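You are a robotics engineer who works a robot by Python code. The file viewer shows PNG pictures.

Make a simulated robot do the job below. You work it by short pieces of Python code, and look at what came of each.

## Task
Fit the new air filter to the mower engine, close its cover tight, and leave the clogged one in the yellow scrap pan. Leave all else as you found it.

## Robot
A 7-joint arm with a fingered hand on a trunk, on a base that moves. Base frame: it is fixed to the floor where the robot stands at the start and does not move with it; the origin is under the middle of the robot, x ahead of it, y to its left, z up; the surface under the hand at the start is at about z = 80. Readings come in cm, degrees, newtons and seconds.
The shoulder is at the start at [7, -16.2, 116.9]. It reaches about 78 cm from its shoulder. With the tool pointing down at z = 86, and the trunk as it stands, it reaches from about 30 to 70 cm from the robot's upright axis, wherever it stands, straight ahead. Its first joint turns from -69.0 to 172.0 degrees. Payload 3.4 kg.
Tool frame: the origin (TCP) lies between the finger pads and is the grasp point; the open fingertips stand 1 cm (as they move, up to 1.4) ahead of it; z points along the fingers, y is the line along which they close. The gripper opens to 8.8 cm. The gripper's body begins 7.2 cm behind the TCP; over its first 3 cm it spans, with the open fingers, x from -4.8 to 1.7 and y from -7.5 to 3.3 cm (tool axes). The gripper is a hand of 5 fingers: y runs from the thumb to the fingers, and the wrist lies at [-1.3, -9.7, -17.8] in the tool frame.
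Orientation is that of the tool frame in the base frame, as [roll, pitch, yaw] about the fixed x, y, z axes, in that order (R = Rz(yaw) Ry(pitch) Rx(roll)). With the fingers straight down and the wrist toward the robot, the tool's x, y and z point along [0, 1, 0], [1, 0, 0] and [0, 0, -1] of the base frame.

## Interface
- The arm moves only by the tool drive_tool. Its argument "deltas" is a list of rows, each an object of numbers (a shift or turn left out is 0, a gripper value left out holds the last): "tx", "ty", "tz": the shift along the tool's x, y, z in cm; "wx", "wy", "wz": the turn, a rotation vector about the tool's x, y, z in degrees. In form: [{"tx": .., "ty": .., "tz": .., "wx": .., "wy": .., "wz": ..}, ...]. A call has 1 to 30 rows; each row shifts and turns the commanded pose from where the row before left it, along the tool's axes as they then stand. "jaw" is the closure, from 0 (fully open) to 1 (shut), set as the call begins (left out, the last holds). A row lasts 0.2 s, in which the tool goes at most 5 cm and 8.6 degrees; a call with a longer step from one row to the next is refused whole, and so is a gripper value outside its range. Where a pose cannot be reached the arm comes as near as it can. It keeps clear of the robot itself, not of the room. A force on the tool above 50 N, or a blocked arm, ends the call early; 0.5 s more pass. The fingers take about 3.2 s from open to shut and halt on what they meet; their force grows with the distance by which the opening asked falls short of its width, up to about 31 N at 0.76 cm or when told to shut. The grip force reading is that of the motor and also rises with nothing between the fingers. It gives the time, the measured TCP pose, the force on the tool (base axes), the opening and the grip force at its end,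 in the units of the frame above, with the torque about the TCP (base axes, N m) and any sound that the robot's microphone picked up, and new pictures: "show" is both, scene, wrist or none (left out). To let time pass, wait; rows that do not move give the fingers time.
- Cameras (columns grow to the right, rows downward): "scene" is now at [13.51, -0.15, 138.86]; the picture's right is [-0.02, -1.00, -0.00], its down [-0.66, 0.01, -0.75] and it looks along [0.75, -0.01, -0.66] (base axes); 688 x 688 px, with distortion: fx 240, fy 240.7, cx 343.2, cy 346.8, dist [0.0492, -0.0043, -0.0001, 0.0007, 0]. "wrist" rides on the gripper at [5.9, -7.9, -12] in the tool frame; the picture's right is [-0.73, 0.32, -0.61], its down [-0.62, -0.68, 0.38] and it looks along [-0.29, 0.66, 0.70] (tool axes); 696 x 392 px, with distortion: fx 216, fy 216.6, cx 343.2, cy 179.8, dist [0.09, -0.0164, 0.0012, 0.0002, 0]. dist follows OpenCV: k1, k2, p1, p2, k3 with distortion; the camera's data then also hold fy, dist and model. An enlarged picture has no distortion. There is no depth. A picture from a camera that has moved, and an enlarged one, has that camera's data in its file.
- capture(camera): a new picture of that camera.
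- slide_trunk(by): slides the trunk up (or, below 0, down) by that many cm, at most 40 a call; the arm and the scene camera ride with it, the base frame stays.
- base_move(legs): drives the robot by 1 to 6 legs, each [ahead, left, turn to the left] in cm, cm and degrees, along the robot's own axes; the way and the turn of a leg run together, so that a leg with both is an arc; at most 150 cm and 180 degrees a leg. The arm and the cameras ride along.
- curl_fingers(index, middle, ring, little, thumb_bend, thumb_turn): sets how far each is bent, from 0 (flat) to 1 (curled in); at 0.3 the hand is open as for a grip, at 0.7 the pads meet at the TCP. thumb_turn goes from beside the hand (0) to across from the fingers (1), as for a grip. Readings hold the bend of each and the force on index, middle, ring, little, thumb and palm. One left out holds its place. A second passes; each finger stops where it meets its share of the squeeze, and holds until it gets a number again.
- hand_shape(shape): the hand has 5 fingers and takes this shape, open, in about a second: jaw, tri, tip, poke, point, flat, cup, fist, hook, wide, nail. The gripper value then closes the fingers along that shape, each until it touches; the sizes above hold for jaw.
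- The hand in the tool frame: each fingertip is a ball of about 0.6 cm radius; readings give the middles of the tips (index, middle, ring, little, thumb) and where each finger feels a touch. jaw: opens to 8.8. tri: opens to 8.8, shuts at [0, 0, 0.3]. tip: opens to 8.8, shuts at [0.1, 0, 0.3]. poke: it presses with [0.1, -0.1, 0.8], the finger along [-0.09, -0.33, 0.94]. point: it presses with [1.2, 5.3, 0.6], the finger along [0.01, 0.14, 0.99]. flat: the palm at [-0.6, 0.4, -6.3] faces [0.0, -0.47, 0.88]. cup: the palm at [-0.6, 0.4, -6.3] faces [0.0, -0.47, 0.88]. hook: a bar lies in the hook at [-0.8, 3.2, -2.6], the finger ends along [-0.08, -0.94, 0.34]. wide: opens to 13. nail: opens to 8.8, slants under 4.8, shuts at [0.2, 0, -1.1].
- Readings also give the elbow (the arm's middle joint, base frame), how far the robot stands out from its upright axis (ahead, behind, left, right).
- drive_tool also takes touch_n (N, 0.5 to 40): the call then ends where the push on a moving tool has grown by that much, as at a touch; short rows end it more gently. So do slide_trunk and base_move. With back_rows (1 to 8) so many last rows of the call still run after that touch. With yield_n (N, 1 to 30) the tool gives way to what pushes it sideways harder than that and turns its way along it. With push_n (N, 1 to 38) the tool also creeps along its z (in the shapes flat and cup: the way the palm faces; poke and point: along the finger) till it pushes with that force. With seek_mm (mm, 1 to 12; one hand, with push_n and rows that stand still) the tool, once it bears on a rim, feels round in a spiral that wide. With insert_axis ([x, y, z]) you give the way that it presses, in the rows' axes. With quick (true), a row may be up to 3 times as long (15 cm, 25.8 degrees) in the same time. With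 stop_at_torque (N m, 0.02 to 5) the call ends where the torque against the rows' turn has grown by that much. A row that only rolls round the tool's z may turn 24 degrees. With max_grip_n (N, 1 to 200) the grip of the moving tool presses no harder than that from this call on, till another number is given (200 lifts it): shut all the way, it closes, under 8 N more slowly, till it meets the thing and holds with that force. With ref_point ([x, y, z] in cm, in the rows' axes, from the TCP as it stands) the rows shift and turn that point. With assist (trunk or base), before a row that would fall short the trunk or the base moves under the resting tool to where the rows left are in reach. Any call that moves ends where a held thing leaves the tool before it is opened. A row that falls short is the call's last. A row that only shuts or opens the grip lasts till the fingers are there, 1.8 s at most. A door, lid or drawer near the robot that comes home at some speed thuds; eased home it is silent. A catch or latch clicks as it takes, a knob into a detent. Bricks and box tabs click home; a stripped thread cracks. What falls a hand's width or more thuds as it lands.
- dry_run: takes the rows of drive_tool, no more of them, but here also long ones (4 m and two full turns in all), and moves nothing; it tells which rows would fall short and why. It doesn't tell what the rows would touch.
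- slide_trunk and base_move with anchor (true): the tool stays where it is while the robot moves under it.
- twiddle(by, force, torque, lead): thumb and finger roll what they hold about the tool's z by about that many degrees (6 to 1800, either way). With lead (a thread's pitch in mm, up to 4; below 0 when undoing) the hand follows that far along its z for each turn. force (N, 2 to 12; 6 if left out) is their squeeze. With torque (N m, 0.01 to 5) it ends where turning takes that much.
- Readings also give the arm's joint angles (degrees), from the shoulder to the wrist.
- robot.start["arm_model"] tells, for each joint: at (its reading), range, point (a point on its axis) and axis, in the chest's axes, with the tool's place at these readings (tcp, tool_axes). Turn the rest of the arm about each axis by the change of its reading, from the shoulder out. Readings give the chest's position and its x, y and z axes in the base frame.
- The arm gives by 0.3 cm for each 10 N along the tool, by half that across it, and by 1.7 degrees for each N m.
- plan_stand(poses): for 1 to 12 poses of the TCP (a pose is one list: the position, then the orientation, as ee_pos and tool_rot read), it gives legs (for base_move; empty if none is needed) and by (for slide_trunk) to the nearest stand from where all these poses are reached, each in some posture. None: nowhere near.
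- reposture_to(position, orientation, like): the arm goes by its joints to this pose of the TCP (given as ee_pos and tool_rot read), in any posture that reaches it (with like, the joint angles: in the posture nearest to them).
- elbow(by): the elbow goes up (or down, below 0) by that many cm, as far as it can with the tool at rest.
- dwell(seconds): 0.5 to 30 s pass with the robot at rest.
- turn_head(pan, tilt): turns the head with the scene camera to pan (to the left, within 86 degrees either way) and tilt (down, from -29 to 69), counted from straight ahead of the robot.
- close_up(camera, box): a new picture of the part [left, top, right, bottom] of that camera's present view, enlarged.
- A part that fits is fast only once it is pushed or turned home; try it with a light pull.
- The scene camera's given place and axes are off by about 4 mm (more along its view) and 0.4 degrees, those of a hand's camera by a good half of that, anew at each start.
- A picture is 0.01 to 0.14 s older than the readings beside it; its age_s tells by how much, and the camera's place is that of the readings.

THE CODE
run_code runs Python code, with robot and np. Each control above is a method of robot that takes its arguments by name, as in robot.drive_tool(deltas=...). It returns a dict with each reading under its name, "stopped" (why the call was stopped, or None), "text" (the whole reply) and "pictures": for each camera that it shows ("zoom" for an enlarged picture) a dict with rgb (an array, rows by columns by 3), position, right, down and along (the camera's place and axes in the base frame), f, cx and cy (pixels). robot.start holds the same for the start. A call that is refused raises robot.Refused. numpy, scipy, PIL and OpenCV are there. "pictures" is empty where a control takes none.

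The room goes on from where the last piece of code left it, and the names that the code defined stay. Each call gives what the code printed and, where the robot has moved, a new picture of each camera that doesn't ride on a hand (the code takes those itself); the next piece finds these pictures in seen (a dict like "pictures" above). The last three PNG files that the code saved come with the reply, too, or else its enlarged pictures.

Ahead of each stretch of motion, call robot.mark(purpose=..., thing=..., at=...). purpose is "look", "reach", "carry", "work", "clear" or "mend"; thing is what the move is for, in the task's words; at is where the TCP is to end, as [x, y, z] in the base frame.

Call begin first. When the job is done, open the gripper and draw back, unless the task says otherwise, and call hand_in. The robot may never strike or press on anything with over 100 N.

Request:
begin()

```text
The code runs in /workdir/runs/start0.
time: 0.0
ee_pos: [27.12, 19.55, 121.65]
tool_rot: [180.0, -0.1, 90.0]
wrist_force: [-0.4, 0.2, -0.8]
ft_torque: [-0.04, 0.04, -0.05]
grip_width: 8.77
gripper_force: 0.2
shape: jaw
bend: [0.3, 0.3, 0.3, 0.3, 0.3, 0.97]
finger forces: [0.0, 0.1, 0.1, 0.0, 0.0, 0.0]
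fingertips: [[0.49, 4.87, 0.09], [-0.93, 5.0, 0.38], [-2.34, 4.99, -0.01], [-3.52, 4.81, -1.61], [0.07, -5.05, 0.15]]
joint angles: [156.3, -11.1, -90.9, 96.2, -61.9, 80.8, -75.2]
elbow: [18.98, -7.38, 144.16]
trunk travel left (down, up): [-65.6, 28.4]
robot x, y, heading: [0.07, 0.17, -0.0]
stands out: [33.4, 26.1, 27.4, 26.1]
chest position: [-0.01, -0.01, 116.97]
chest axes: [[1.0, 0.0, -0.0001], [0.0, 1.0, 0.0002], [0.0001, -0.0002, 1.0]]
head pan, tilt: [-0.9, 41.4]
at 0 s; pictures: scene
```

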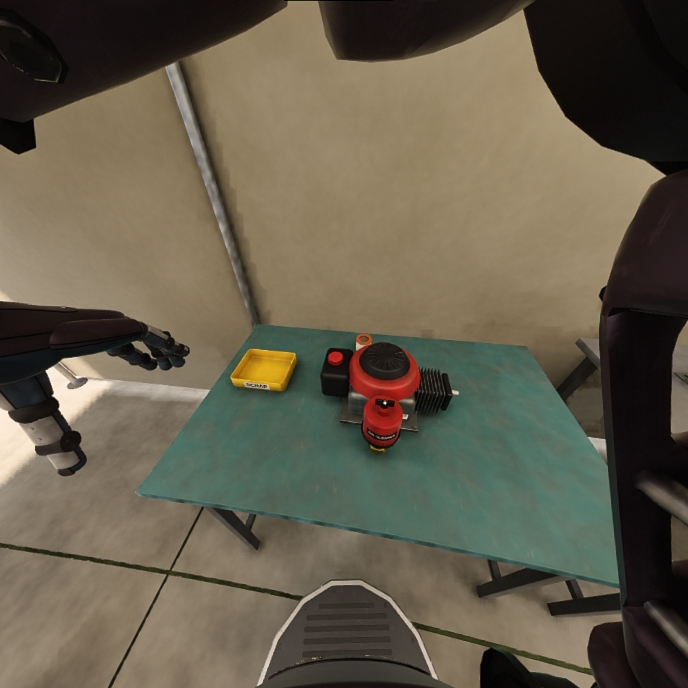

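```python
from PIL import Image
import cv2
print(robot.start.keys())
print(robot.start['arm_model'])
p=robot.start['pictures']
for k,v in p.items():
    print(k,{a:b for a,b in v.items() if a!='rgb'})
z=robot.close_up(camera='scene',box=[305,320,470,485])
print(z['text'])
z1=z['pictures']['zoom']
print({a:b for a,b in z1.items() if a!='rgb'}, z1['rgb'].shape)
z=robot.close_up(camera='scene',box=[340,380,425,465])
z2=z['pictures']['zoom']
w=robot.capture(camera='wrist')
Image.fromarray(z1['rgb']).save('a.png');Image.fromarray(z2['rgb']).save('b.png');Image.fromarray(w['pictures']['wrist']['rgb']).save('c.png')
```

```text
dict_keys(['stopped', 'text', 'time', 'ee_pos', 'tool_rot', 'wrist_force', 'ft_torque', 'grip_width', 'gripper_force', 'shape', 'bend', 'finger forces', 'fingertips', 'joint angles', 'elbow', 'trunk travel left (down, up)', 'robot x, y, heading', 'stands out', 'chest position', 'chest axes', 'head pan, tilt', 'pictures', 'arm_model'])
{'at': [156.29, -11.07, -90.88, 96.21, -61.87, 80.78, -75.24], 'range': [[-66.0, 170.0], [-23.0, 147.0], [-147.0, 147.0], [2.0, 144.0], [-164.0, 164.0], [-81.0, 81.0], [-172.0, 172.0]], 'point': [[6.99, -9.49, 0.0], [6.99, -16.14, 0.0], [10.65, -14.36, 8.33], [19.0, -7.4, 27.24], [19.22, 1.42, 27.41], [17.35, 18.37, 22.47], [20.66, 18.37, 18.08]], 'axis': [[0.0, -1.0, 0.0002], [0.9156, -0.0001, -0.4021], [0.3946, 0.1922, 0.8985], [-0.9167, 0.0151, 0.3993], [-0.1054, 0.9547, -0.2783], [-0.7721, -0.2549, -0.5821], [0.6017, 0.0014, -0.7987]], 'slides': [False, False, False, False, False, False, False], 'tcp': [27.03, 19.65, 4.69], 'tool_axes': [[-0.001, 1.0, 0.001], [1.0, 0.001, -0.0001], [-0.0002, 0.001, -1.0]]}
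scene {'position': array([ 13.51,  -0.15, 138.86]), 'right': array([-1.510e-02, -9.999e-01, -2.000e-04]), 'down': array([-0.6614,  0.0101, -0.75  ]), 'along': array([ 0.7499, -0.0112, -0.6615]), 'f': 240.0, 'cx': 343.2, 'cy': 346.8, 'fy': 240.7, 'dist': array([ 0.0492, -0.0043, -0.0001,  0.0007,  0.    ]), 'model': 'radial', 'age_s': 0.033}
wrist {'position': array([ 19.24,  25.47, 133.82]), 'right': array([ 0.3231, -0.7266,  0.6064]), 'down': array([-0.6815, -0.6233, -0.3836]), 'along': array([ 0.6567, -0.2893, -0.6965]), 'f': 216.0, 'cx': 343.2, 'cy': 179.8, 'fy': 216.6, 'dist': array([ 0.09  , -0.0164,  0.0012,  0.0002,  0.    ]), 'model': 'radial', 'age_s': 0.025}
4.22 times; it has an f, cx and cy of its own
{'position': array([ 13.51,  -0.15, 138.86]), 'right': array([-1.510e-02, -9.999e-01, -2.000e-04]), 'down': array([-0.6614,  0.0101, -0.75  ]), 'along': array([ 0.7499, -0.0112, -0.6615]), 'f': 1012.3, 'cx': 160.8, 'cy': 114.1, 'age_s': 0.033} (688, 688, 3)
at 0 s; pictures: a.png, b.png, c.png
```

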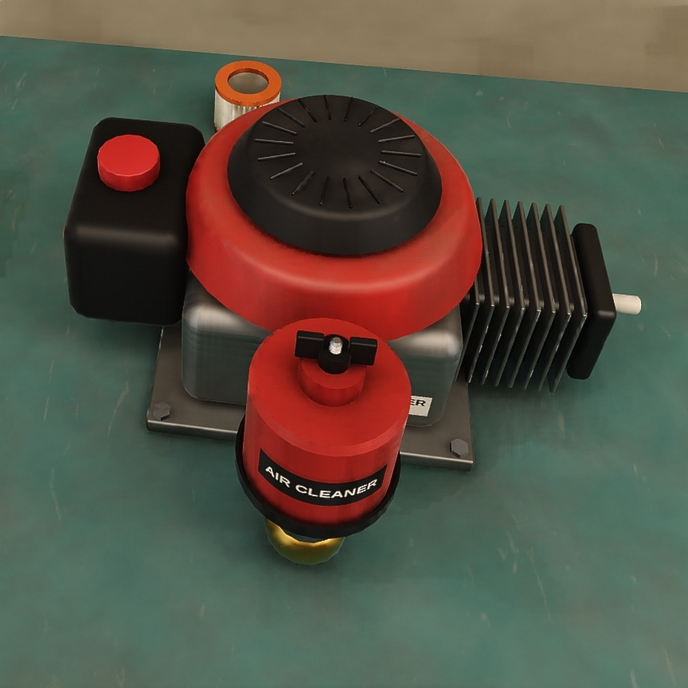

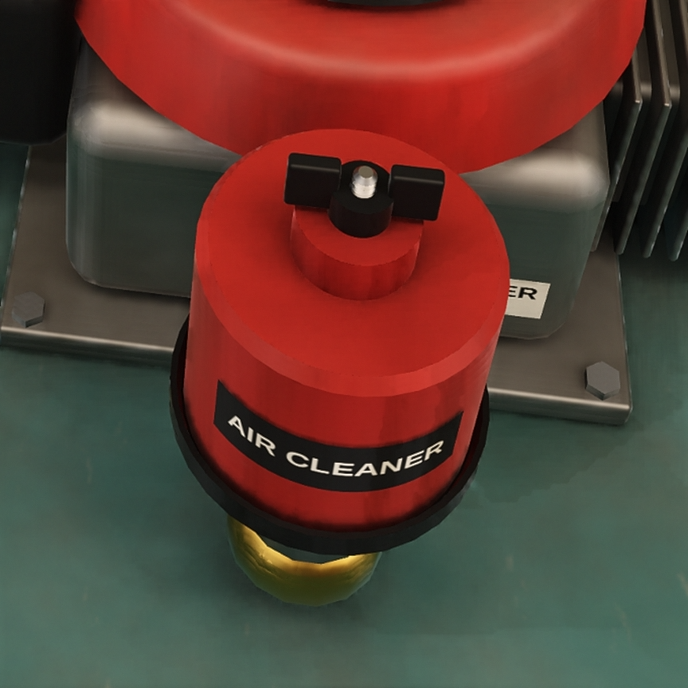

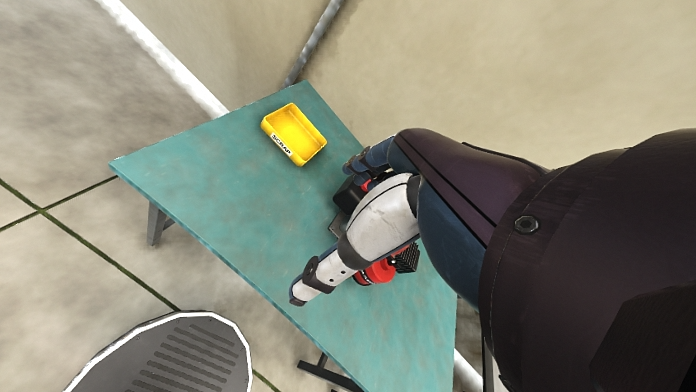

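```python
from scipy.spatial.transform import Rotation as Rot
def ray(p,u,v):
    if 'dist' in p and p.get('dist') is not None:
        K=np.array([[p['f'],0,p['cx']],[0,p.get('fy',p['f']),p['cy']],[0,0,1.]])
        x,y=cv2.undistortPointsIter(np.array([[[u,v]]],float),K,np.array(p['dist'],float),None,None,(3,100,1e-9))[0,0]
    else:
        x=(u-p['cx'])/p['f'];y=(v-p['cy'])/p.get('fy',p['f'])
    d=np.array(p['right'])*x+np.array(p['down'])*y+np.array(p['along'])
    return np.array(p['position'],float),d/np.linalg.norm(d)
def onz(p,u,v,z):
    o,d=ray(p,u,v);return o+d*(z-o[2])/d[2]
def proj(p,P):
    P=np.atleast_2d(np.array(P,float))-p['position']
    c=np.stack([P@p['right'],P@p['down'],P@p['along']],1)
    K=np.array([[p['f'],0,p['cx']],[0,p.get('fy',p['f']),p['cy']],[0,0,1.]])
    d=np.array(p['dist'],float) if p.get('dist') is not None else np.zeros(5)
    return cv2.projectPoints(c,np.zeros(3),np.zeros(3),K,d)[0][:,0]
def tri(*obs):
    A=np.zeros((3,3));b=np.zeros(3);rs=[]
    for p,u,v in obs:
        o,d=ray(p,u,v);M=np.eye(3)-np.outer(d,d);A+=M;b+=M@o;rs.append((o,M))
    X=np.linalg.solve(A,b)
    return X,[round(float(np.linalg.norm(M@(X-o))),2) for o,M in rs]
def zoom(cam,box,name=None):
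    z=robot.close_up(camera=cam,box=[int(b) for b in box])['pictures']['zoom']
    if name: Image.fromarray(z['rgb']).save(name)
    return z
np.set_printoptions(precision=2,suppress=True)
S0=robot.start['pictures']['scene'];W0=w['pictures']['wrist']
wz1=zoom('wrist',[340,230,440,300],'a.png')
wz2=zoom('wrist',[240,90,350,175],'b.png')
sz3=zoom('scene',[220,330,310,410],'c.png')
print(wz1['rgb'].shape,wz2['rgb'].shape,sz3['rgb'].shape)
print(tri((S0,137,492),(W0,110,162)))
print(tri((S0,257,324),(W0,308,81)))
```

```text
(390, 696, 3) (390, 696, 3) (688, 688, 3)
(array([36.73, 48.52, 73.78]), [0.59, 0.59])
(array([95.54, 34.34, 80.66]), [0.88, 0.88])
at 0 s; pictures: a.png, b.png, c.png
```

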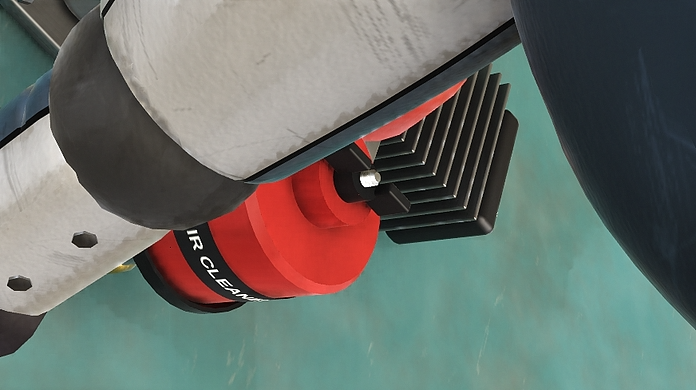

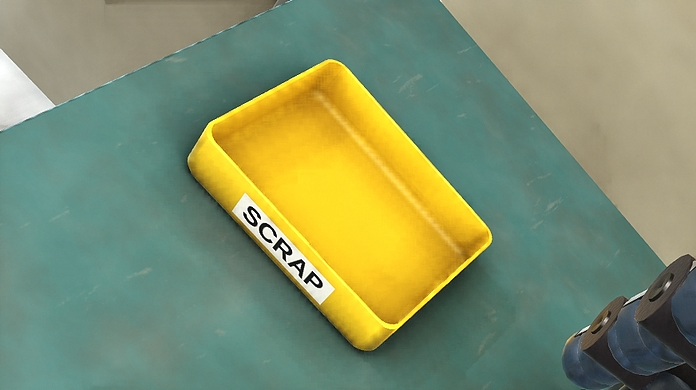

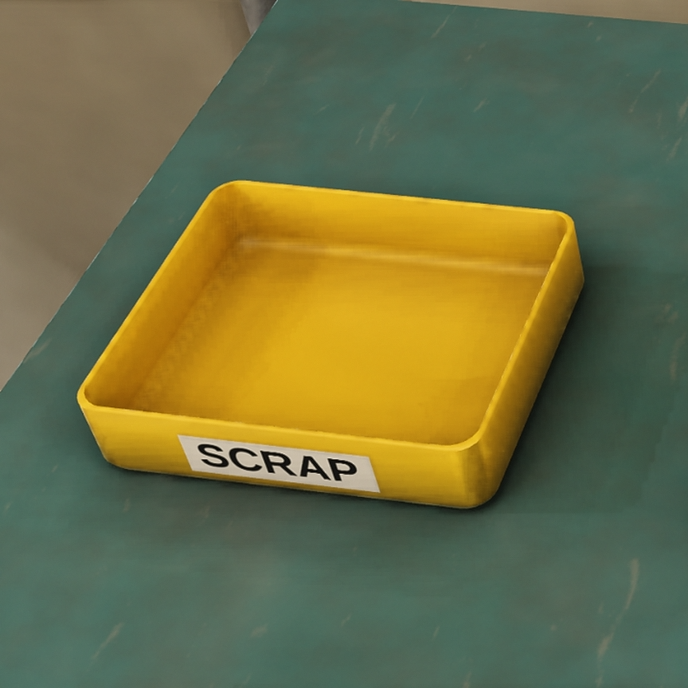

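```python
print('stud',tri((z2,365,175),(wz1,376,177)))
print('label TL',tri((sz3,178,435),(wz2,245,193)))
print('label BL',tri((sz3,192,471),(wz2,233,211)))
print('label TR',tri((sz3,369,456),(wz2,334,289)))
print('label BR',tri((sz3,380,492),(wz2,320,304)))
print('pan corners',tri((sz3,80,397),(wz2,210,122)),tri((sz3,228,183),(wz2,333,60)),tri((sz3,570,214),(wz2,491,238)),tri((sz3,473,446),(wz2,391,329)))
for uv in [(137,492),(257,324),(527,346),(620,585)]:
    print(onz(S0,*uv,80),onz(S0,*uv,78))
sz4=zoom('scene',[345,325,385,365],'a.png')
sz5=zoom('scene',[115,470,175,520],'b.png')
wz3=zoom('wrist',[80,140,160,190],'c.png')
```

```text
stud (array([42.94, -9.02, 98.76]), [0.43, 0.43])
label TL (array([64.63, 30.66, 80.37]), [0.74, 0.74])
label BL (array([64.52, 30.61, 78.26]), [0.78, 0.78])
label TR (array([63.22, 22.49, 80.46]), [0.66, 0.66])
label BR (array([63.2 , 22.48, 78.25]), [0.7, 0.7])
pan corners (array([66.42, 35.08, 81.11]), [0.97, 0.97]) (array([79.84, 32.74, 80.73]), [0.77, 0.77]) (array([75.72, 15.87, 82.05]), [0.57, 0.57]) (array([62.82, 18.04, 81.5 ]), [0.67, 0.67])
[33.95 43.84 80.  ] [34.64 45.33 78.  ]
[94.96 34.21 80.  ] [97.72 35.38 78.  ]
[ 79.65 -67.69  80.  ] [ 81.89 -69.98  78.  ]
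[ 19.12 -46.73  80.  ] [ 19.31 -48.32  78.  ]
at 0 s; pictures: a.png, b.png, c.png
```

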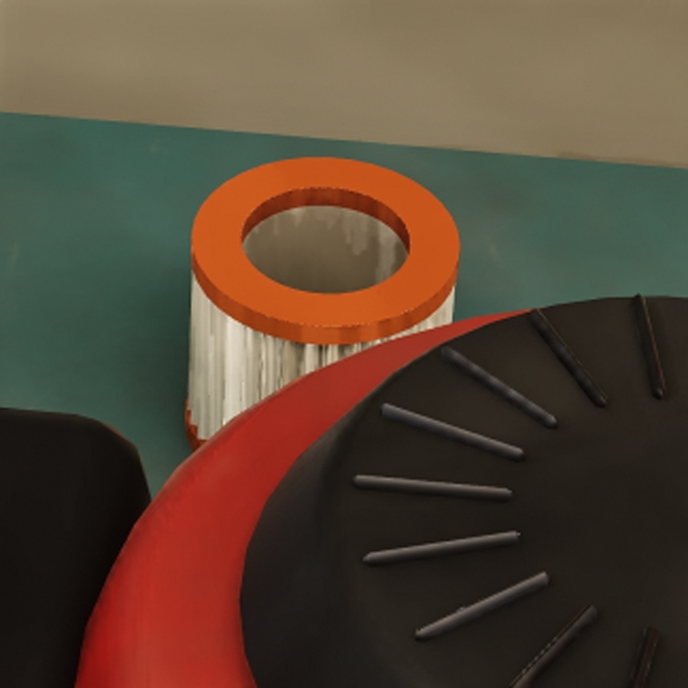

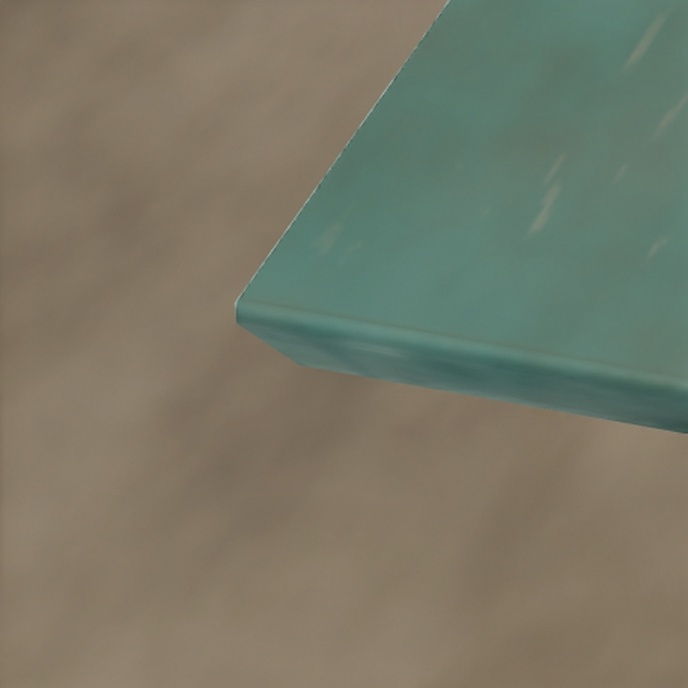

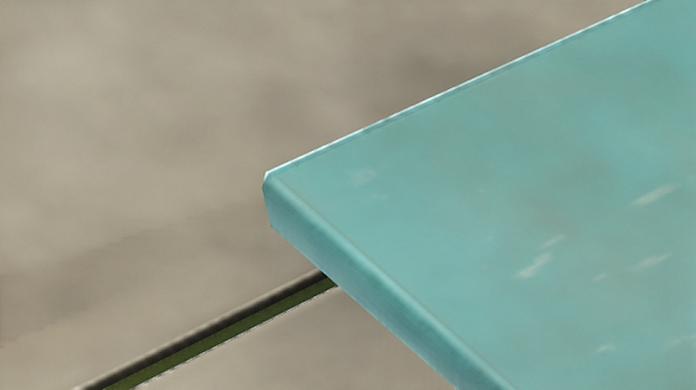

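```python
AM=robot.start['arm_model']
q0=np.array(AM['at']);QR=np.array(AM['range']);PT=np.array(AM['point']);AX=np.array(AM['axis']);AX/=np.linalg.norm(AX,axis=1)[:,None]
T0=np.array(AM['tcp']);R0=np.array(AM['tool_axes']).T
def fk(q):
    R=np.eye(3);t=np.zeros(3);pts=[];axs=[]
    for i in range(7):
        pts.append(R@PT[i]+t);axs.append(R@AX[i])
        Ri=Rot.from_rotvec(AX[i]*np.radians(q[i]-q0[i])).as_matrix()
        t=R@(PT[i]-Ri@PT[i])+t;R=R@Ri
    return R@T0+t,R@R0,np.array(pts),np.array(axs)
def Rd(yaw): return Rot.from_euler('xyz',[180,0,yaw],degrees=True).as_matrix()
def ik(P,R,q,chest,n=60):
    q=np.array(q,float)
    for _ in range(n):
        p,r,pts,axs=fk(q)
        e=np.r_[np.array(P)-chest-p,20*Rot.from_matrix(R@r.T).as_rotvec()]
        if np.linalg.norm(e)<0.02:break
        J=np.vstack([np.cross(axs,p-pts).T,20*axs.T])
        for k in range(3):
            dq=J.T@np.linalg.solve(J@J.T+1.0*np.eye(6),e)
            bad=((q<=QR[:,0]+1e-6)&(dq<0))|((q>=QR[:,1]-1e-6)&(dq>0))
            if not bad.any():break
            J[:,bad]=0
        dq=np.degrees(dq);dq*=min(1,20/np.abs(dq).max())
        q=np.clip(q+dq,QR[:,0],QR[:,1])
    return q,np.linalg.norm(e)
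print(fk(np.zeros(7))[:3])
print(onz(sz4,326,240,86),onz(sz4,326,240,85),sz4['f'],z2['f'])
for yaw in [60,90,120,150,180]:
    for name,ps in [('nut',[[42.5,-9,99,180,0,yaw],[42.5,-9,112,180,0,yaw]]),('all',[[42.5,-9,99,180,0,yaw],[42.5,-9,112,180,0,yaw],[76,-8,84,180,0,yaw],[69,24,85,180,0,yaw]])]:
        r=robot.plan_stand(poses=ps);print(yaw,name,r['text'])
```

```text
(array([  4.03, -14.89, -77.02]), array([[ 0. ,  0.8, -0.6],
       [ 1. , -0. , -0. ],
       [-0. , -0.6, -0.8]]), array([[  6.99,  -9.49,   0.  ],
       [  6.99, -16.14,   0.  ],
       [  6.99, -16.14,  -9.27],
       [  9.85, -16.15, -30.89],
       [  6.99, -16.15, -39.24],
       [  6.99, -16.15, -57.  ],
       [  7.  , -16.15, -62.49]]))
[77.43 -8.27 86.  ] [78.64 -8.42 85.  ] 4110.8 1955.8
60 nut legs: []
by: 0.0
60 all legs: [[15.0, 22.5, 0.0]]
by: -20.0
90 nut legs: []
by: 0.0
90 all legs: [[15.0, 15.0, 0.0]]
by: -20.0
120 nut legs: []
by: 0.0
120 all legs: [[15.0, 15.0, 0.0]]
by: -20.0
150 nut legs: []
by: 0.0
150 all legs: [[15.0, 15.0, 0.0], [0.0, 0.0, 15.0]]
by: -10.0
180 nut legs: []
by: 0.0
180 all legs: [[22.5, 15.0, 0.0], [0.0, 0.0, 30.0]]
by: 0.0
at 0 s; pictures: scene
```

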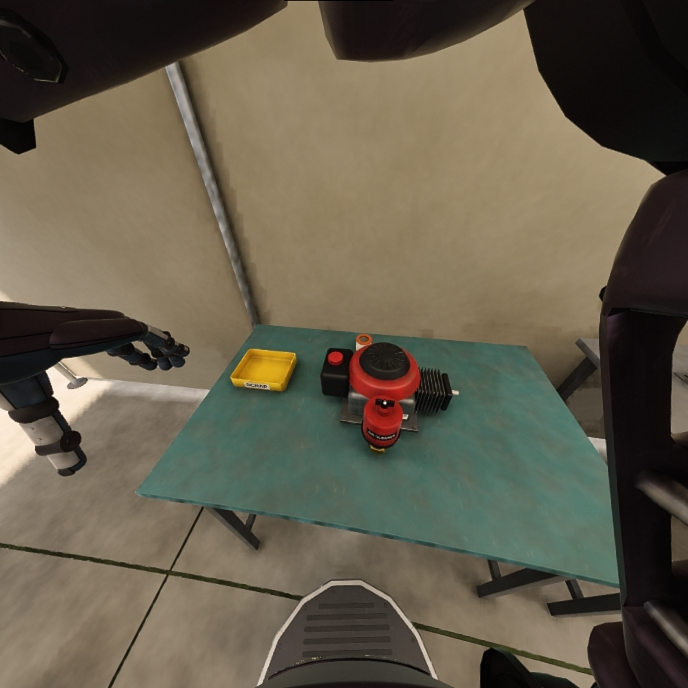

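```python
rng=np.random.default_rng(0)
def margin(q): return np.min(np.minimum(q-QR[:,0],QR[:,1]-q))
def best(P,R,chest,n=25):
    out=[]
    for k in range(n):
        qs=np.array([20,40,0,90,0,0,0])+rng.normal(size=7)*np.array([40,25,40,20,60,30,60])
        q,e=ik(P,R,np.clip(qs,QR[:,0],QR[:,1]),np.array(chest,float),40)
        if e<0.1: out.append((margin(q),q))
    out.sort(key=lambda a:-a[0]);return out
import time
t=time.time()
for chest in [(0,0,117),(0,0,130),(0,0,142),(8,10,135)]:
    print(chest)
    for yaw in [-30,0,30,60,90,120,150,180,210,240,270]:
        o=best([42.5,-9,99],Rd(yaw),chest,12)
        if o: print('  ',yaw,len(o),round(o[0][0]),o[0][1].round(),(fk(o[0][1])[2][3]+chest).round())
        else: print('  ',yaw,None)
print(time.time()-t)
```

```text
(0, 0, 117)
   -30 None
   0 None
   30 1 2 [ 127.   12. -133.  121.   92.  -79.  156.] [ 33. -21. 134.]
   60 4 11 [ 131.   19. -136.  132.   72.  -69.  140.] [ 31. -24. 135.]
   90 8 3 [ 109.   43. -112.  137.   55.  -78.  100.] [ 30. -35. 124.]
   120 10 10 [ 92.  55. -93. 134.  60. -65.  56.] [ 27. -40. 118.]
   150 10 13 [-53. 133.  41. 125.  95. -24.   8.] [ 26. -38. 129.]
   180 11 9 [-57. 136.  44. 112. 142. -36. -60.] [ 28. -36. 128.]
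   210 9 2 [ 125.   31. -145.   99.  -15.   54.   77.] [ 31. -30. 131.]
   240 6 4 [ 121.   22. -143.   89.  -17.   73.   55.] [ 33. -26. 130.]
   270 None
(0, 0, 130)
   -30 6 0 [ 103.    5. -138.   90.  115.  -81. -172.] [ 38. -17. 135.]
   0 1 0 [ 110.   -2. -147.  102.  -76.   69.   -4.] [ 37. -13. 138.]
   30 1 0 [ 104.   10. -136.  115. -107.   81.  -13.] [ 37. -20. 135.]
   60 None
   90 6 5 [  86.   41. -117.  130. -151.   76.  -75.] [ 32. -34. 127.]
   120 7 14 [ 45.  51. -66. 127.  37. -67.  43.] [ 23. -38. 116.]
   150 9 26 [  78.   55. -103.  118.   65.  -37.   11.] [ 27. -40. 125.]
   180 3 6 [ 41.  43. -48. 106.  84. -75. -45.] [ 24. -36. 113.]
   210 9 24 [  94.   38. -123.   93.  -44.   52.   88.] [ 33. -33. 130.]
   240 6 0 [  80.   33. -101.   83.  -59.   81.   73.] [ 34. -31. 125.]
   270 3 0 [  95.   19. -128.   79.  133.  -81. -137.] [ 37. -24. 131.]
(0, 0, 142)
   -30 2 0 [  86.   -2. -147.   73.  -67.   72.    4.] [ 38. -13. 138.]
   0 2 0 [  82.    5. -135.   86.  -99.   81.   -2.] [ 37. -17. 136.]
   30 1 2 [  83.    8. -138.   99. -120.   79.  -13.] [ 37. -19. 136.]
   60 11 3 [ -5. -20.  -5. 108. -38. -72.  29.] [  8.  -6. 113.]
   90 9 10 [ -5.  -9.  -4. 113. -10. -71.   0.] [  7. -11. 111.]
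   120 12 34 [ 47.  47. -89. 110.  20. -47.  56.] [ 24. -37. 126.]
   150 10 40 [ 37.  46. -69. 102.  58. -41. -11.] [ 22. -37. 124.]
   180 12 40 [ 56.  44. -91.  89. -81.  41. 120.] [ 27. -35. 128.]
   210 9 30 [  73.   32. -117.   76.  131.  -50. -102.] [ 33. -31. 133.]
   240 9 17 [  79.   19. -130.   65.  -39.   64.   51.] [ 36. -24. 134.]
   270 5 7 [  82.    8. -140.   59.  -40.   72.   29.] [ 37. -19. 135.]
(8, 10, 135)
   -30 4 1 [  95.   27. -138.  112.   92.  -80. -158.] [ 44. -18. 135.]
   0 3 2 [  98.   22. -145.  123. -106.   79.   13.] [ 44. -16. 137.]
   30 None
   60 None
   90 10 5 [ 19.  66. -60. 139.  10. -72.  75.] [ 21. -33. 121.]
   120 10 11 [ 13.  72. -51. 133.  29. -46.  39.] [ 19. -35. 124.]
   150 10 20 [ -4.  57. -16. 124.  68. -59. -28.] [ 16. -32. 118.]
   180 8 31 [ 42.  70. -70. 113. -82.  50. 118.] [ 25. -34. 126.]
   210 6 15 [ 58.  62. -85. 105. -72.  66.  90.] [ 29. -32. 126.]
   240 7 12 [  82.   51. -117.  100.  -62.   69.   65.] [ 36. -29. 131.]
   270 2 5 [  88.   41. -126.   99.  -66.   76.   47.] [ 40. -25. 133.]
3.6269917488098145
at 0 s; pictures: none, as the robot has not moved
```

```python
def ikm(P,R,q,chest,it=40):
    # IK then climb the joint margin in the null space
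    q,e=ik(P,R,q,chest)
    if e>0.1: return q,e
    for _ in range(it):
        p,r,pts,axs=fk(q);J=np.vstack([np.cross(axs,p-pts).T,20*axs.T])
        n=np.linalg.svd(J)[2][-1]
        c=lambda q:np.sum(np.exp(-(q-QR[:,0])/10)+np.exp(-(QR[:,1]-q)/10))
        s=4 if c(q+0.5*n)<c(q-0.5*n) else -4
        q2,e2=ik(P,R,np.clip(q+s*n,QR[:,0],QR[:,1]),chest)
        if e2>0.1 or c(q2)>=c(q):break
        q=q2
    return q,e
for chest in [(0,0,142),(0,8,142),(4,4,142),(8,0,142),(8,6,142),(9,12,142),(9,12,135)]:
    chest=np.array(chest,float);print(chest)
    qm,_=ikm([42.5,-9,99],Rd(150),[37,46,-69,102,58,-41,-11],chest)
    for seq in ([135,120,105,90,80,70,60],[165,180,195,210,225,240,260,270,285]):
        q=qm
        for yaw in seq:
            q,e=ikm([42.5,-9,99],Rd(yaw),q,chest,15)
            if yaw in(80,60,260,285):print('  ',yaw,round(e,2),round(margin(q)),q.round(),(fk(q)[2][3]+chest).round())
```

```text
[  0.   0. 142.]
   80 0.0 7 [  73.   31. -126.  112.   18.  -74.  123.] [ 33. -30. 132.]
   60 0.0 3 [  80.   18. -136.  108.   34.  -78.  148.] [ 36. -24. 135.]
   260 0.01 7 [  77.   15. -127.   60.  131.  -74. -140.] [ 36. -22. 134.]
   285 0.01 2 [  79.    8. -133.   60.  125.  -79. -155.] [ 37. -18. 134.]
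[  0.   8. 142.]
   80 0.0 14 [  62.   49. -112.  114.   11.  -67.  107.] [ 26. -30. 131.]
   60 0.0 5 [  76.   37. -130.  112.   23.  -76.  136.] [ 32. -25. 134.]
   260 0.01 6 [  78.   24. -130.   62.  130.  -75. -147.] [ 35. -19. 134.]
   285 0.01 3 [  80.   19. -133.   65.  120.  -78. -160.] [ 36. -16. 135.]
[  4.   4. 142.]
   80 0.0 4 [  65.   42. -120.  121.    9.  -77.  118.] [ 33. -31. 130.]
   60 0.0 0 [  82.   23. -143.  118.   27.  -81.  154.] [ 39. -23. 135.]
   260 0.01 11 [  78.   26. -126.   76.  124.  -70. -135.] [ 39. -24. 134.]
   285 0.0 7 [  81.   19. -132.   77.  117.  -74. -148.] [ 40. -20. 135.]
[  8.   0. 142.]
   80 0.01 10 [-20.  -4. -14. 125. -21. -71.  19.] [  7. -13. 112.]
   60 0.0 8 [-20. -14. -14. 121. -39. -73.  35.] [  8.  -8. 113.]
   260 0.01 16 [  77.   25. -124.   87.  118.  -65. -123.] [ 43. -27. 134.]
   285 0.0 11 [  81.   16. -131.   86.  116.  -70. -137.] [ 45. -23. 135.]
[  8.   6. 142.]
   80 0.0 10 [-20.   5.  -7. 127. -10. -71.  19.] [  7. -12. 112.]
   60 0.0 7 [-19.  -8.  -5. 125. -28. -74.  30.] [  8.  -6. 112.]
   260 0.01 15 [  78.   33. -126.   88.  117.  -66. -129.] [ 41. -25. 135.]
   285 0.0 10 [  81.   26. -131.   89.  111.  -71. -141.] [ 43. -22. 136.]
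[  9.  12. 142.]
   80 0.0 13 [-15.  45. -25. 128.  -1. -68.  58.] [ 12. -25. 119.]
   60 0.0 8 [-21.  -3.   4. 127. -16. -73.  25.] [  8.  -3. 112.]
   260 0.01 13 [  78.   42. -126.   90.  114.  -68. -135.] [ 40. -23. 135.]
   285 0.0 9 [  81.   35. -132.   93.  106.  -72. -145.] [ 42. -20. 136.]
[  9.  12. 135.]
   80 0.0 4 [  59.   69. -109.  140.    6.  -76.  103.] [ 27. -32. 127.]
   60 1.16 0 [  92.   50. -147.  139.   18.  -81.  143.] [ 37. -27. 133.]
   260 0.01 10 [  91.   46. -131.  101.  118.  -71. -131.] [ 39. -25. 134.]
   285 0.0 8 [  95.   37. -137.  104.  112.  -73. -143.] [ 42. -21. 135.]
at 0 s; pictures: none, as the robot has not moved
```

```python
print(onz(S0,258,548,0),onz(S0,478,595,0))
robot.mark(purpose='reach',thing='wing nut of the air filter cover',at=[42.5,-9,108])
r=robot.slide_trunk(by=26);print(r['text'])
S1=robot.capture(camera='scene')['pictures']['scene']
c=proj(S1,[42.5,-9,95])[0]
z6=zoom('scene',[c[0]-35,c[1]-35,c[0]+35,c[1]+35],'a.png')
c=proj(S1,[77.4,-8.3,84])[0]
z7=zoom('scene',[c[0]-20,c[1]-20,c[0]+20,c[1]+20],'b.png')
c=proj(S1,[69,25,82])[0]
z8=zoom('scene',[c[0]-40,c[1]-40,c[0]+40,c[1]+40],'c.png')
```

```text
[37.69 37.16  0.  ] [ 22.99 -53.2    0.  ]
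time: 3.5
ee_pos: [27.06, 19.69, 147.54]
tool_rot: [180.0, -0.1, 90.0]
wrist_force: [-1.1, 0.0, 0.0]
ft_torque: [-0.01, 0.02, -0.02]
grip_width: 8.77
gripper_force: 0.1
shape: jaw
bend: [0.3, 0.3, 0.3, 0.3, 0.3, 0.97]
finger forces: [0.1, 0.0, 0.1, 0.0, 0.2, 0.0]
fingertips: [[0.49, 4.87, 0.09], [-0.93, 5.0, 0.38], [-2.34, 4.99, -0.01], [-3.52, 4.81, -1.61], [0.07, -5.05, 0.15]]
joint angles: [156.1, -11.2, -90.8, 96.4, -62.0, 80.7, -74.9]
elbow: [19.24, -7.46, 169.99]
trunk travel left (down, up): [-91.6, 2.4]
robot x, y, heading: [0.07, 0.17, -0.0]
stands out: [33.4, 26.1, 27.4, 26.1]
chest position: [-0.03, 0.02, 142.95]
chest axes: [[1.0, 0.0, 0.0], [0.0, 1.0, 0.0], [0.0, 0.0, 1.0]]
head pan, tilt: [-0.9, 41.4]
at 4 s; pictures: scene, a.png, b.png, c.png
```

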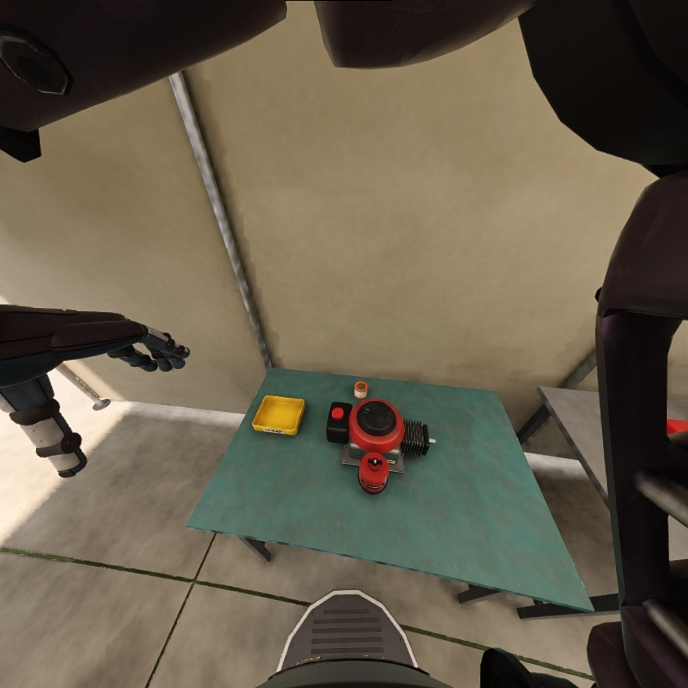

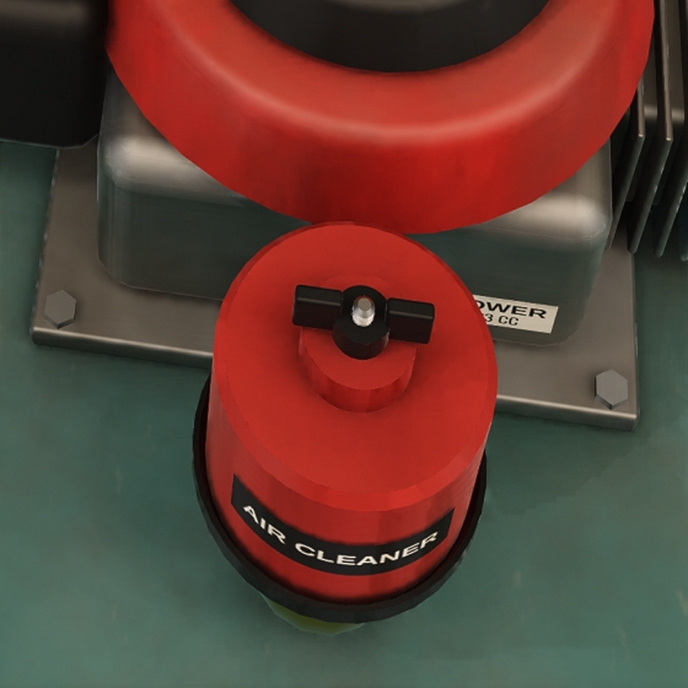

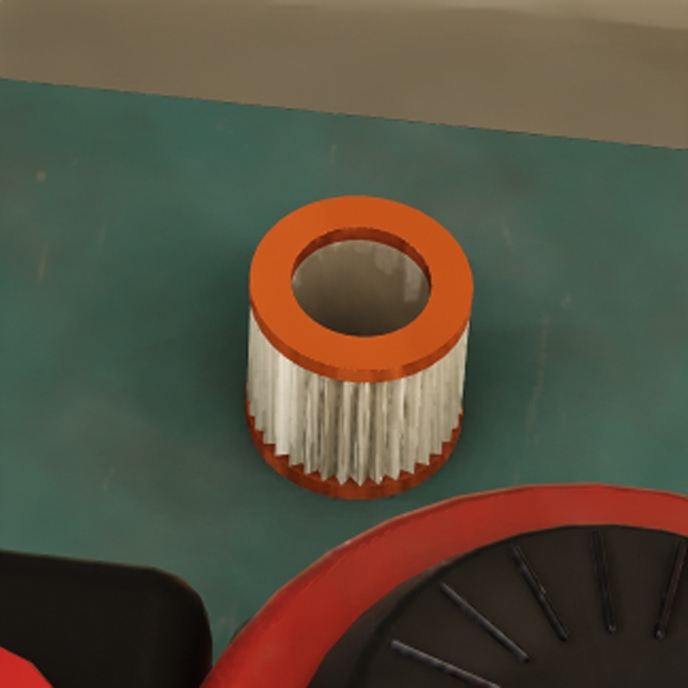

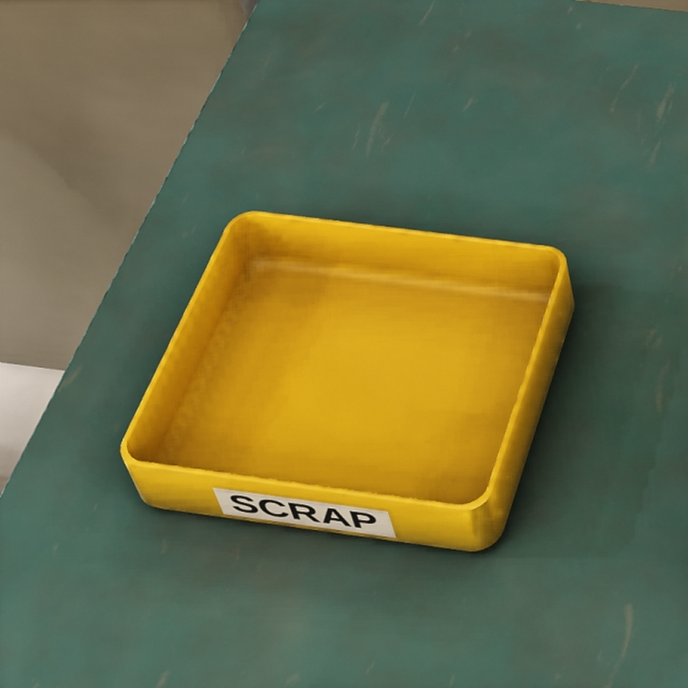

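```python
print({a:b for a,b in S1.items() if a!='rgb'})
print('stud',tri((z2,365,175),(z6,364,304)))
print('wingL',tri((z2,289,157),(z6,296,292)),'wingR',tri((z2,445,175),(z6,435,310)))
print('boltL',tri((z2,29,306),(z6,60,306)),'boltR',tri((z2,603,377),(z6,611,386)))
print('filter top',tri((sz4,326,240),(z7,361,282)))
print('label TL',tri((sz3,178,435),(z8,213,488)),'BR',tri((sz3,380,492),(z8,395,537)))
print('pan',tri((sz3,80,397),(z8,122,447)),tri((sz3,228,183),(z8,238,214)),tri((sz3,570,214),(z8,562,250)),tri((sz3,473,446),(z8,484,503)))
print('scratch',tri((sz3,634,575),(z8,628,618)))
print('table corner',tri((S0,137,492),(S1,188,526)),tri((S0,257,324),(S1,271,367)),tri((S0,527,346),(S1,499,392)))
print('base front',tri((S0,347,580),(S1,347,591)))
print('legs',tri((S0,258,548),(S1,271,560)),tri((S0,478,595),(S1,459,601)))
zf=zoom('scene',[140,320,200,380],'a.png');zt=zoom('scene',[30,425,100,490],'b.png')
rS1=r
def tips(r):
    R=Rot.from_euler('xyz',r['tool_rot'],degrees=True).as_matrix()
    return np.array(r['ee_pos'])+np.array(r['fingertips'])@R.T
def draw(p,pts,name,rad=None,col=(0,255,0)):
    im=np.ascontiguousarray(p['rgb']).copy()
    for P in np.atleast_2d(pts):
        uv=proj(p,P)[0]
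        if np.abs(uv).max()>5000: continue
        cv2.circle(im,tuple(int(round(a)) for a in uv),2,col,-1)
        if rad:
            d=P-p['position'];d/=np.linalg.norm(d);a=np.cross(d,[0.3,0.2,1]);a/=np.linalg.norm(a);b=np.cross(d,a)
            c=proj(p,[P+rad*(a*np.cos(t)+b*np.sin(t)) for t in np.linspace(0,6.283,40)])
            cv2.polylines(im,[c.round().astype(np.int32)],True,col,1)
    Image.fromarray(im).save(name)
draw(zf,tips(r),'a.png',0.6);draw(zt,tips(r),'b.png',0.6)
```

```text
{'position': array([ 13.5 ,  -0.13, 164.94]), 'right': array([-0.02, -1.  ,  0.  ]), 'down': array([-0.66,  0.01, -0.75]), 'along': array([ 0.75, -0.01, -0.66]), 'f': 240.0, 'cx': 343.2, 'cy': 346.8, 'fy': 240.7, 'dist': array([ 0.05, -0.  , -0.  ,  0.  ,  0.  ]), 'model': 'radial', 'age_s': 0.041}
stud (array([42.12, -8.99, 99.13]), [0.12, 0.12])
wingL (array([42.14, -7.07, 99.88]), [0.13, 0.13]) wingR (array([ 41.73, -10.82,  99.62]), [0.13, 0.13])
boltL (array([49.94, -0.88, 81.25]), [0.09, 0.09]) boltR (array([ 47.14, -19.57,  80.98]), [0.12, 0.12])
filter top (array([79.21, -8.61, 84.52]), [0.11, 0.11])
label TL (array([61.76, 29.19, 82.61]), [0.04, 0.04]) BR (array([60.58, 21.48, 80.4 ]), [0.04, 0.04])
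pan (array([63.77, 33.65, 82.66]), [0.06, 0.06]) (array([76.28, 31.22, 82.85]), [0.05, 0.05]) (array([73.58, 15.31, 83.27]), [0.07, 0.07]) (array([60.48, 17.25, 83.27]), [0.1, 0.1])
scratch (array([57.38, 11.18, 79.13]), [0.08, 0.08])
table corner (array([33.63, 43.27, 80.79]), [0.05, 0.05]) (array([96.21, 34.4 , 79.19]), [0.31, 0.31]) (array([ 80.18, -68.9 ,  79.25]), [0.47, 0.47])
base front (array([22.67, -1.4 , 45.23]), [0.12, 0.12])
legs (array([35.31, 33.24, 14.36]), [0.13, 0.13]) (array([ 23.37, -55.79,  -6.72]), [0.08, 0.08])
at 4 s; pictures: a.png, b.png
```

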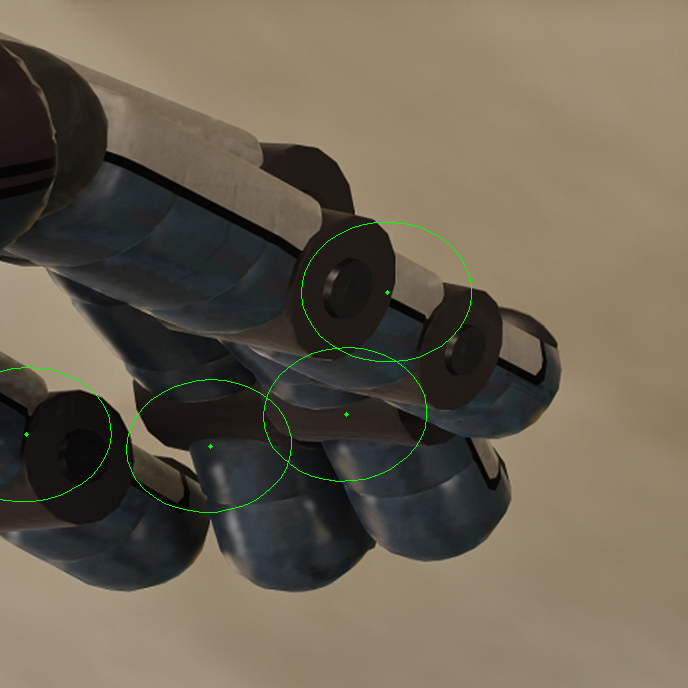

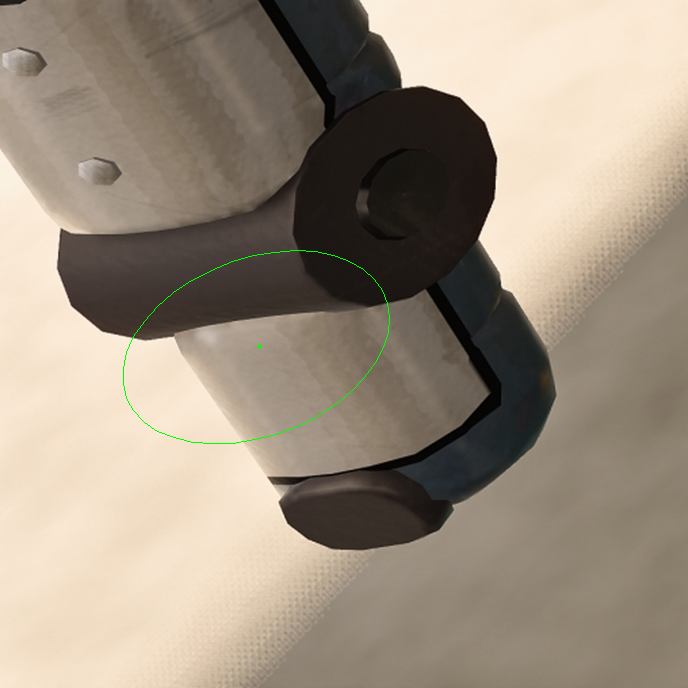

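```python
r=robot.base_move(legs=[[10,12,0]]);print(r['text'])
S2=r['pictures']['scene']
def zat(P,h,name=None,cam='scene',pic=None):
    pic=pic or robot.capture(camera=cam)['pictures'][cam]
    c=proj(pic,P)[0];hx=h*(696/392 if cam=='wrist' else 1)
    H,W=pic['rgb'].shape[:2]
    c=np.clip(c,[hx,h],[W-hx,H-h])
    return zoom(cam,[round(c[0]-hx),round(c[1]-h),round(c[0]+hx),round(c[1]+h)],name)
z9=zat([42.1,-9,95],32,'a.png',pic=S2)
z10=zat([78.7,-8.5,83],20,'b.png',pic=S2)
z11=zat([58,-9,88],70,'c.png',pic=S2)
```

```text
time: 5.4
ee_pos: [36.98, 32.01, 147.58]
tool_rot: [-179.9, 0.0, 90.0]
wrist_force: [0.8, 0.4, -0.4]
ft_torque: [-0.03, 0.01, -0.01]
grip_width: 8.77
gripper_force: 0.1
shape: jaw
bend: [0.3, 0.3, 0.3, 0.3, 0.3, 0.97]
finger forces: [0.1, 0.0, 0.1, 0.0, 0.0, 0.0]
fingertips: [[0.49, 4.87, 0.09], [-0.93, 5.0, 0.38], [-2.34, 4.99, -0.01], [-3.52, 4.81, -1.61], [0.07, -5.05, 0.15]]
joint angles: [156.1, -11.1, -90.8, 96.2, -62.0, 80.9, -75.1]
elbow: [28.75, 4.85, 170.15]
trunk travel left (down, up): [-91.6, 2.4]
robot x, y, heading: [9.88, 12.3, 0.0]
stands out: [33.6, 26.1, 27.5, 26.1]
chest position: [9.89, 12.42, 142.9]
chest axes: [[1.0, 0.0001, -0.0009], [-0.0001, 1.0, -0.0008], [0.0009, 0.0008, 1.0]]
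head pan, tilt: [-0.9, 41.4]
at 5 s; pictures: scene, a.png, b.png, c.png
```

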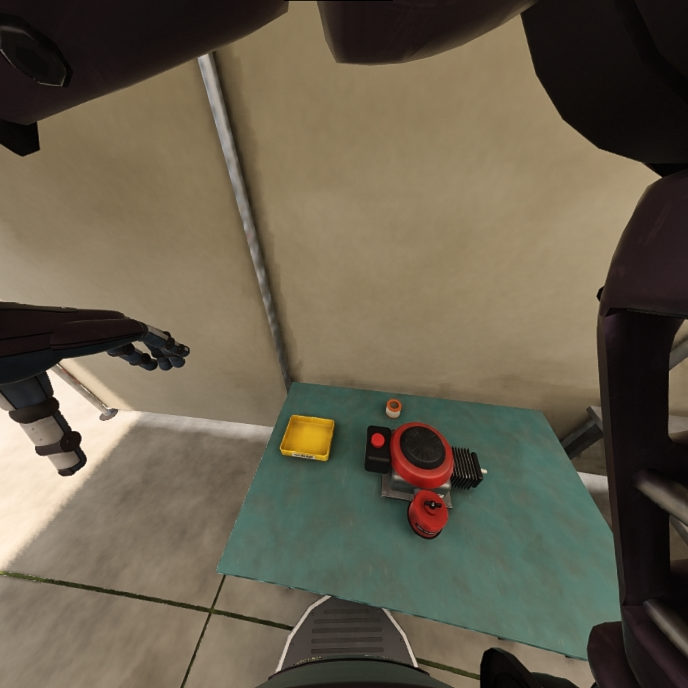

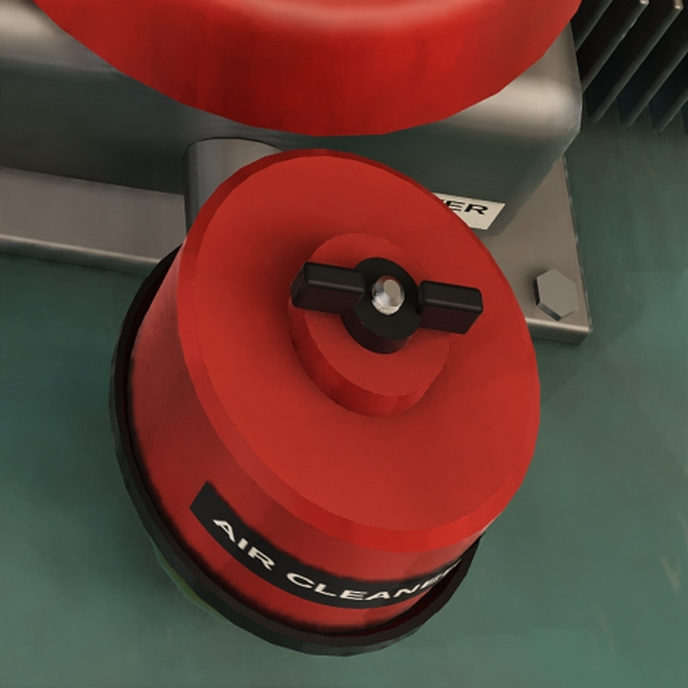

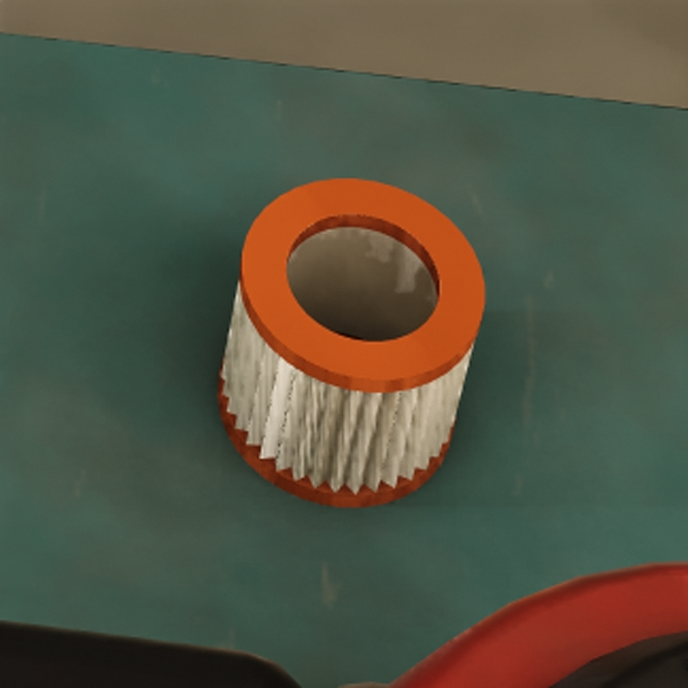

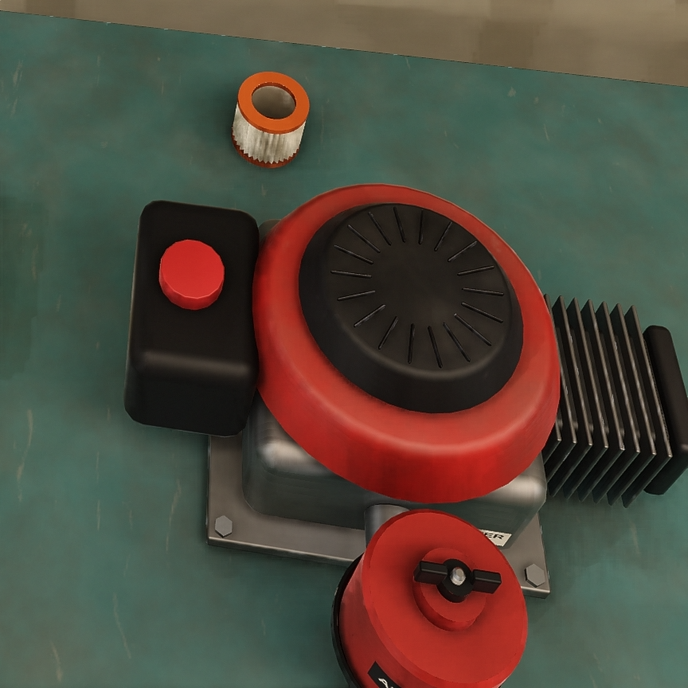

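```python
print('stud',tri((z2,365,175),(z6,364,304),(z9,390,292)))
print('filter',tri((sz4,326,240),(z7,361,282),(z10,363,278)))
print('boltR',tri((z2,603,377),(z6,611,386),(z9,557,293)))
print('engine top',tri((z1,338,152),(z11,417,287)),'fuel cap',tri((z1,128,155),(z11,192,269)))
a=onz(z9,305,272,99.5);b=onz(z9,482,299,99.5);print(a,b,np.linalg.norm(a-b),np.degrees(np.arctan2(*(a-b)[1::-1])))
chest=np.array(r['chest position'])
q,e=ikm([42.1,-9,107],Rd(171),[37,60,-69,110,80,-41,-40],chest);print(q,e,fk(q)[2][3]+chest)
qs=np.array(r['joint angles'])
for s in np.linspace(0,1,9):
    p=fk(qs+(q-qs)*s);print((p[0]+chest).round(),(p[2][3]+chest).round())
```

```text
stud (array([41.99, -8.98, 99.37]), [0.16, 0.09, 0.07])
filter (array([79.4 , -8.66, 84.38]), [0.15, 0.1, 0.11])
boltR (array([ 47.03, -19.54,  81.24]), [0.16, 0.09, 0.09])
engine top (array([ 57.61, -11.6 ,  96.83]), [0.12, 0.12]) fuel cap (array([60.27,  1.15, 94.23]), [0.11, 0.11])
[42.38 -7.26 99.5 ] [ 41.81 -10.98  99.5 ] 3.769224415030046 81.22841444468894
[ 49.87  78.31 -85.32 118.48  99.26 -37.78 -58.04] 0.0005906447915470077 [ 23.95 -33.4  137.26]
[ 37.  32. 148.] [ 29.   5. 170.]
[ 33.  33. 148.] [ 36.  -1. 168.]
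[ 33.  33. 153.] [ 41.  -7. 163.]
[ 41.  31. 158.] [ 43. -13. 156.]
[ 53.  26. 157.] [ 43. -18. 149.]
[ 64.  17. 146.] [ 41. -23. 143.]
[ 66.   7. 130.] [ 36. -28. 138.]
[ 58.  -3. 115.] [ 30. -31. 136.]
[ 42.  -9. 107.] [ 24. -33. 137.]
at 5 s; pictures: none, as the robot has not moved
```

```python
robot.mark(purpose='reach',thing='wing nut of the air filter cover',at=[42.0,-9.0,99.5])
try:
    r=robot.reposture_to(position=[41.9,-9,106],orientation=[180,0,171],like=[35,65,-65,118,90,-45,-48]);print(r['text'])
    r=robot.hand_shape(shape='tri');print(r['text'])
except robot.Refused as e: print(e)
rA=r
W1=robot.capture(camera='wrist')['pictures']['wrist'];Image.fromarray(W1['rgb']).save('a.png')
wz4=zat([42,-9,98],35,'b.png','wrist',W1)
z12=zat([42,-9,103],40,'c.png');draw(z12,tips(r),'c.png',0.6)
```

```text
time: 9.8
ee_pos: [41.86, -9.14, 105.9]
tool_rot: [179.8, 0.3, 171.2]
wrist_force: [1.5, -0.3, -0.4]
ft_torque: [-0.02, -0.02, 0.0]
grip_width: 8.78
gripper_force: 0.0
shape: jaw
bend: [0.3, 0.3, 0.3, 0.3, 0.3, 0.97]
finger forces: [0.0, 0.1, 0.1, 0.1, 0.0, 0.0]
fingertips: [[0.49, 4.87, 0.09], [-0.93, 5.0, 0.38], [-2.34, 4.99, -0.01], [-3.52, 4.81, -1.61], [0.07, -5.05, 0.15]]
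joint angles: [28.5, 75.9, -62.6, 117.5, 94.9, -41.6, -57.4]
elbow: [22.78, -33.1, 134.71]
trunk travel left (down, up): [-91.6, 2.4]
robot x, y, heading: [9.89, 12.3, 0.0]
stands out: [37.5, 26.1, 26.1, 52.7]
chest position: [9.82, 11.92, 142.98]
chest axes: [[1.0, 0.0, -0.0001], [0.0, 1.0, 0.0022], [0.0001, -0.0022, 1.0]]
head pan, tilt: [-0.9, 41.4]
time: 10.7
ee_pos: [41.83, -9.15, 106.04]
tool_rot: [179.8, -0.2, 171.0]
wrist_force: [0.1, 0.5, -0.1]
ft_torque: [0.02, 0.04, 0.03]
grip_width: 8.64
gripper_force: 0.1
shape: tri
bend: [0.31, 0.3, 0.93, 0.92, 0.3, 0.97]
finger forces: [0.0, 0.0, 0.0, 0.0, 0.0, 0.0]
fingertips: [[0.7, 4.93, 0.16], [-0.68, 5.04, 0.31], [-2.15, -0.65, -4.38], [-3.15, -0.74, -4.64], [0.07, -5.05, 0.15]]
joint angles: [28.7, 75.8, -62.6, 117.3, 95.5, -42.2, -57.5]
elbow: [22.78, -33.1, 134.71]
trunk travel left (down, up): [-91.6, 2.4]
robot x, y, heading: [9.89, 12.3, 0.0]
stands out: [37.6, 26.1, 26.1, 52.7]
chest position: [9.82, 11.92, 142.98]
chest axes: [[1.0, 0.0, -0.0001], [0.0, 1.0, 0.0022], [0.0001, -0.0022, 1.0]]
head pan, tilt: [-0.9, 41.4]
at 11 s; pictures: scene, a.png, b.png, c.png
```

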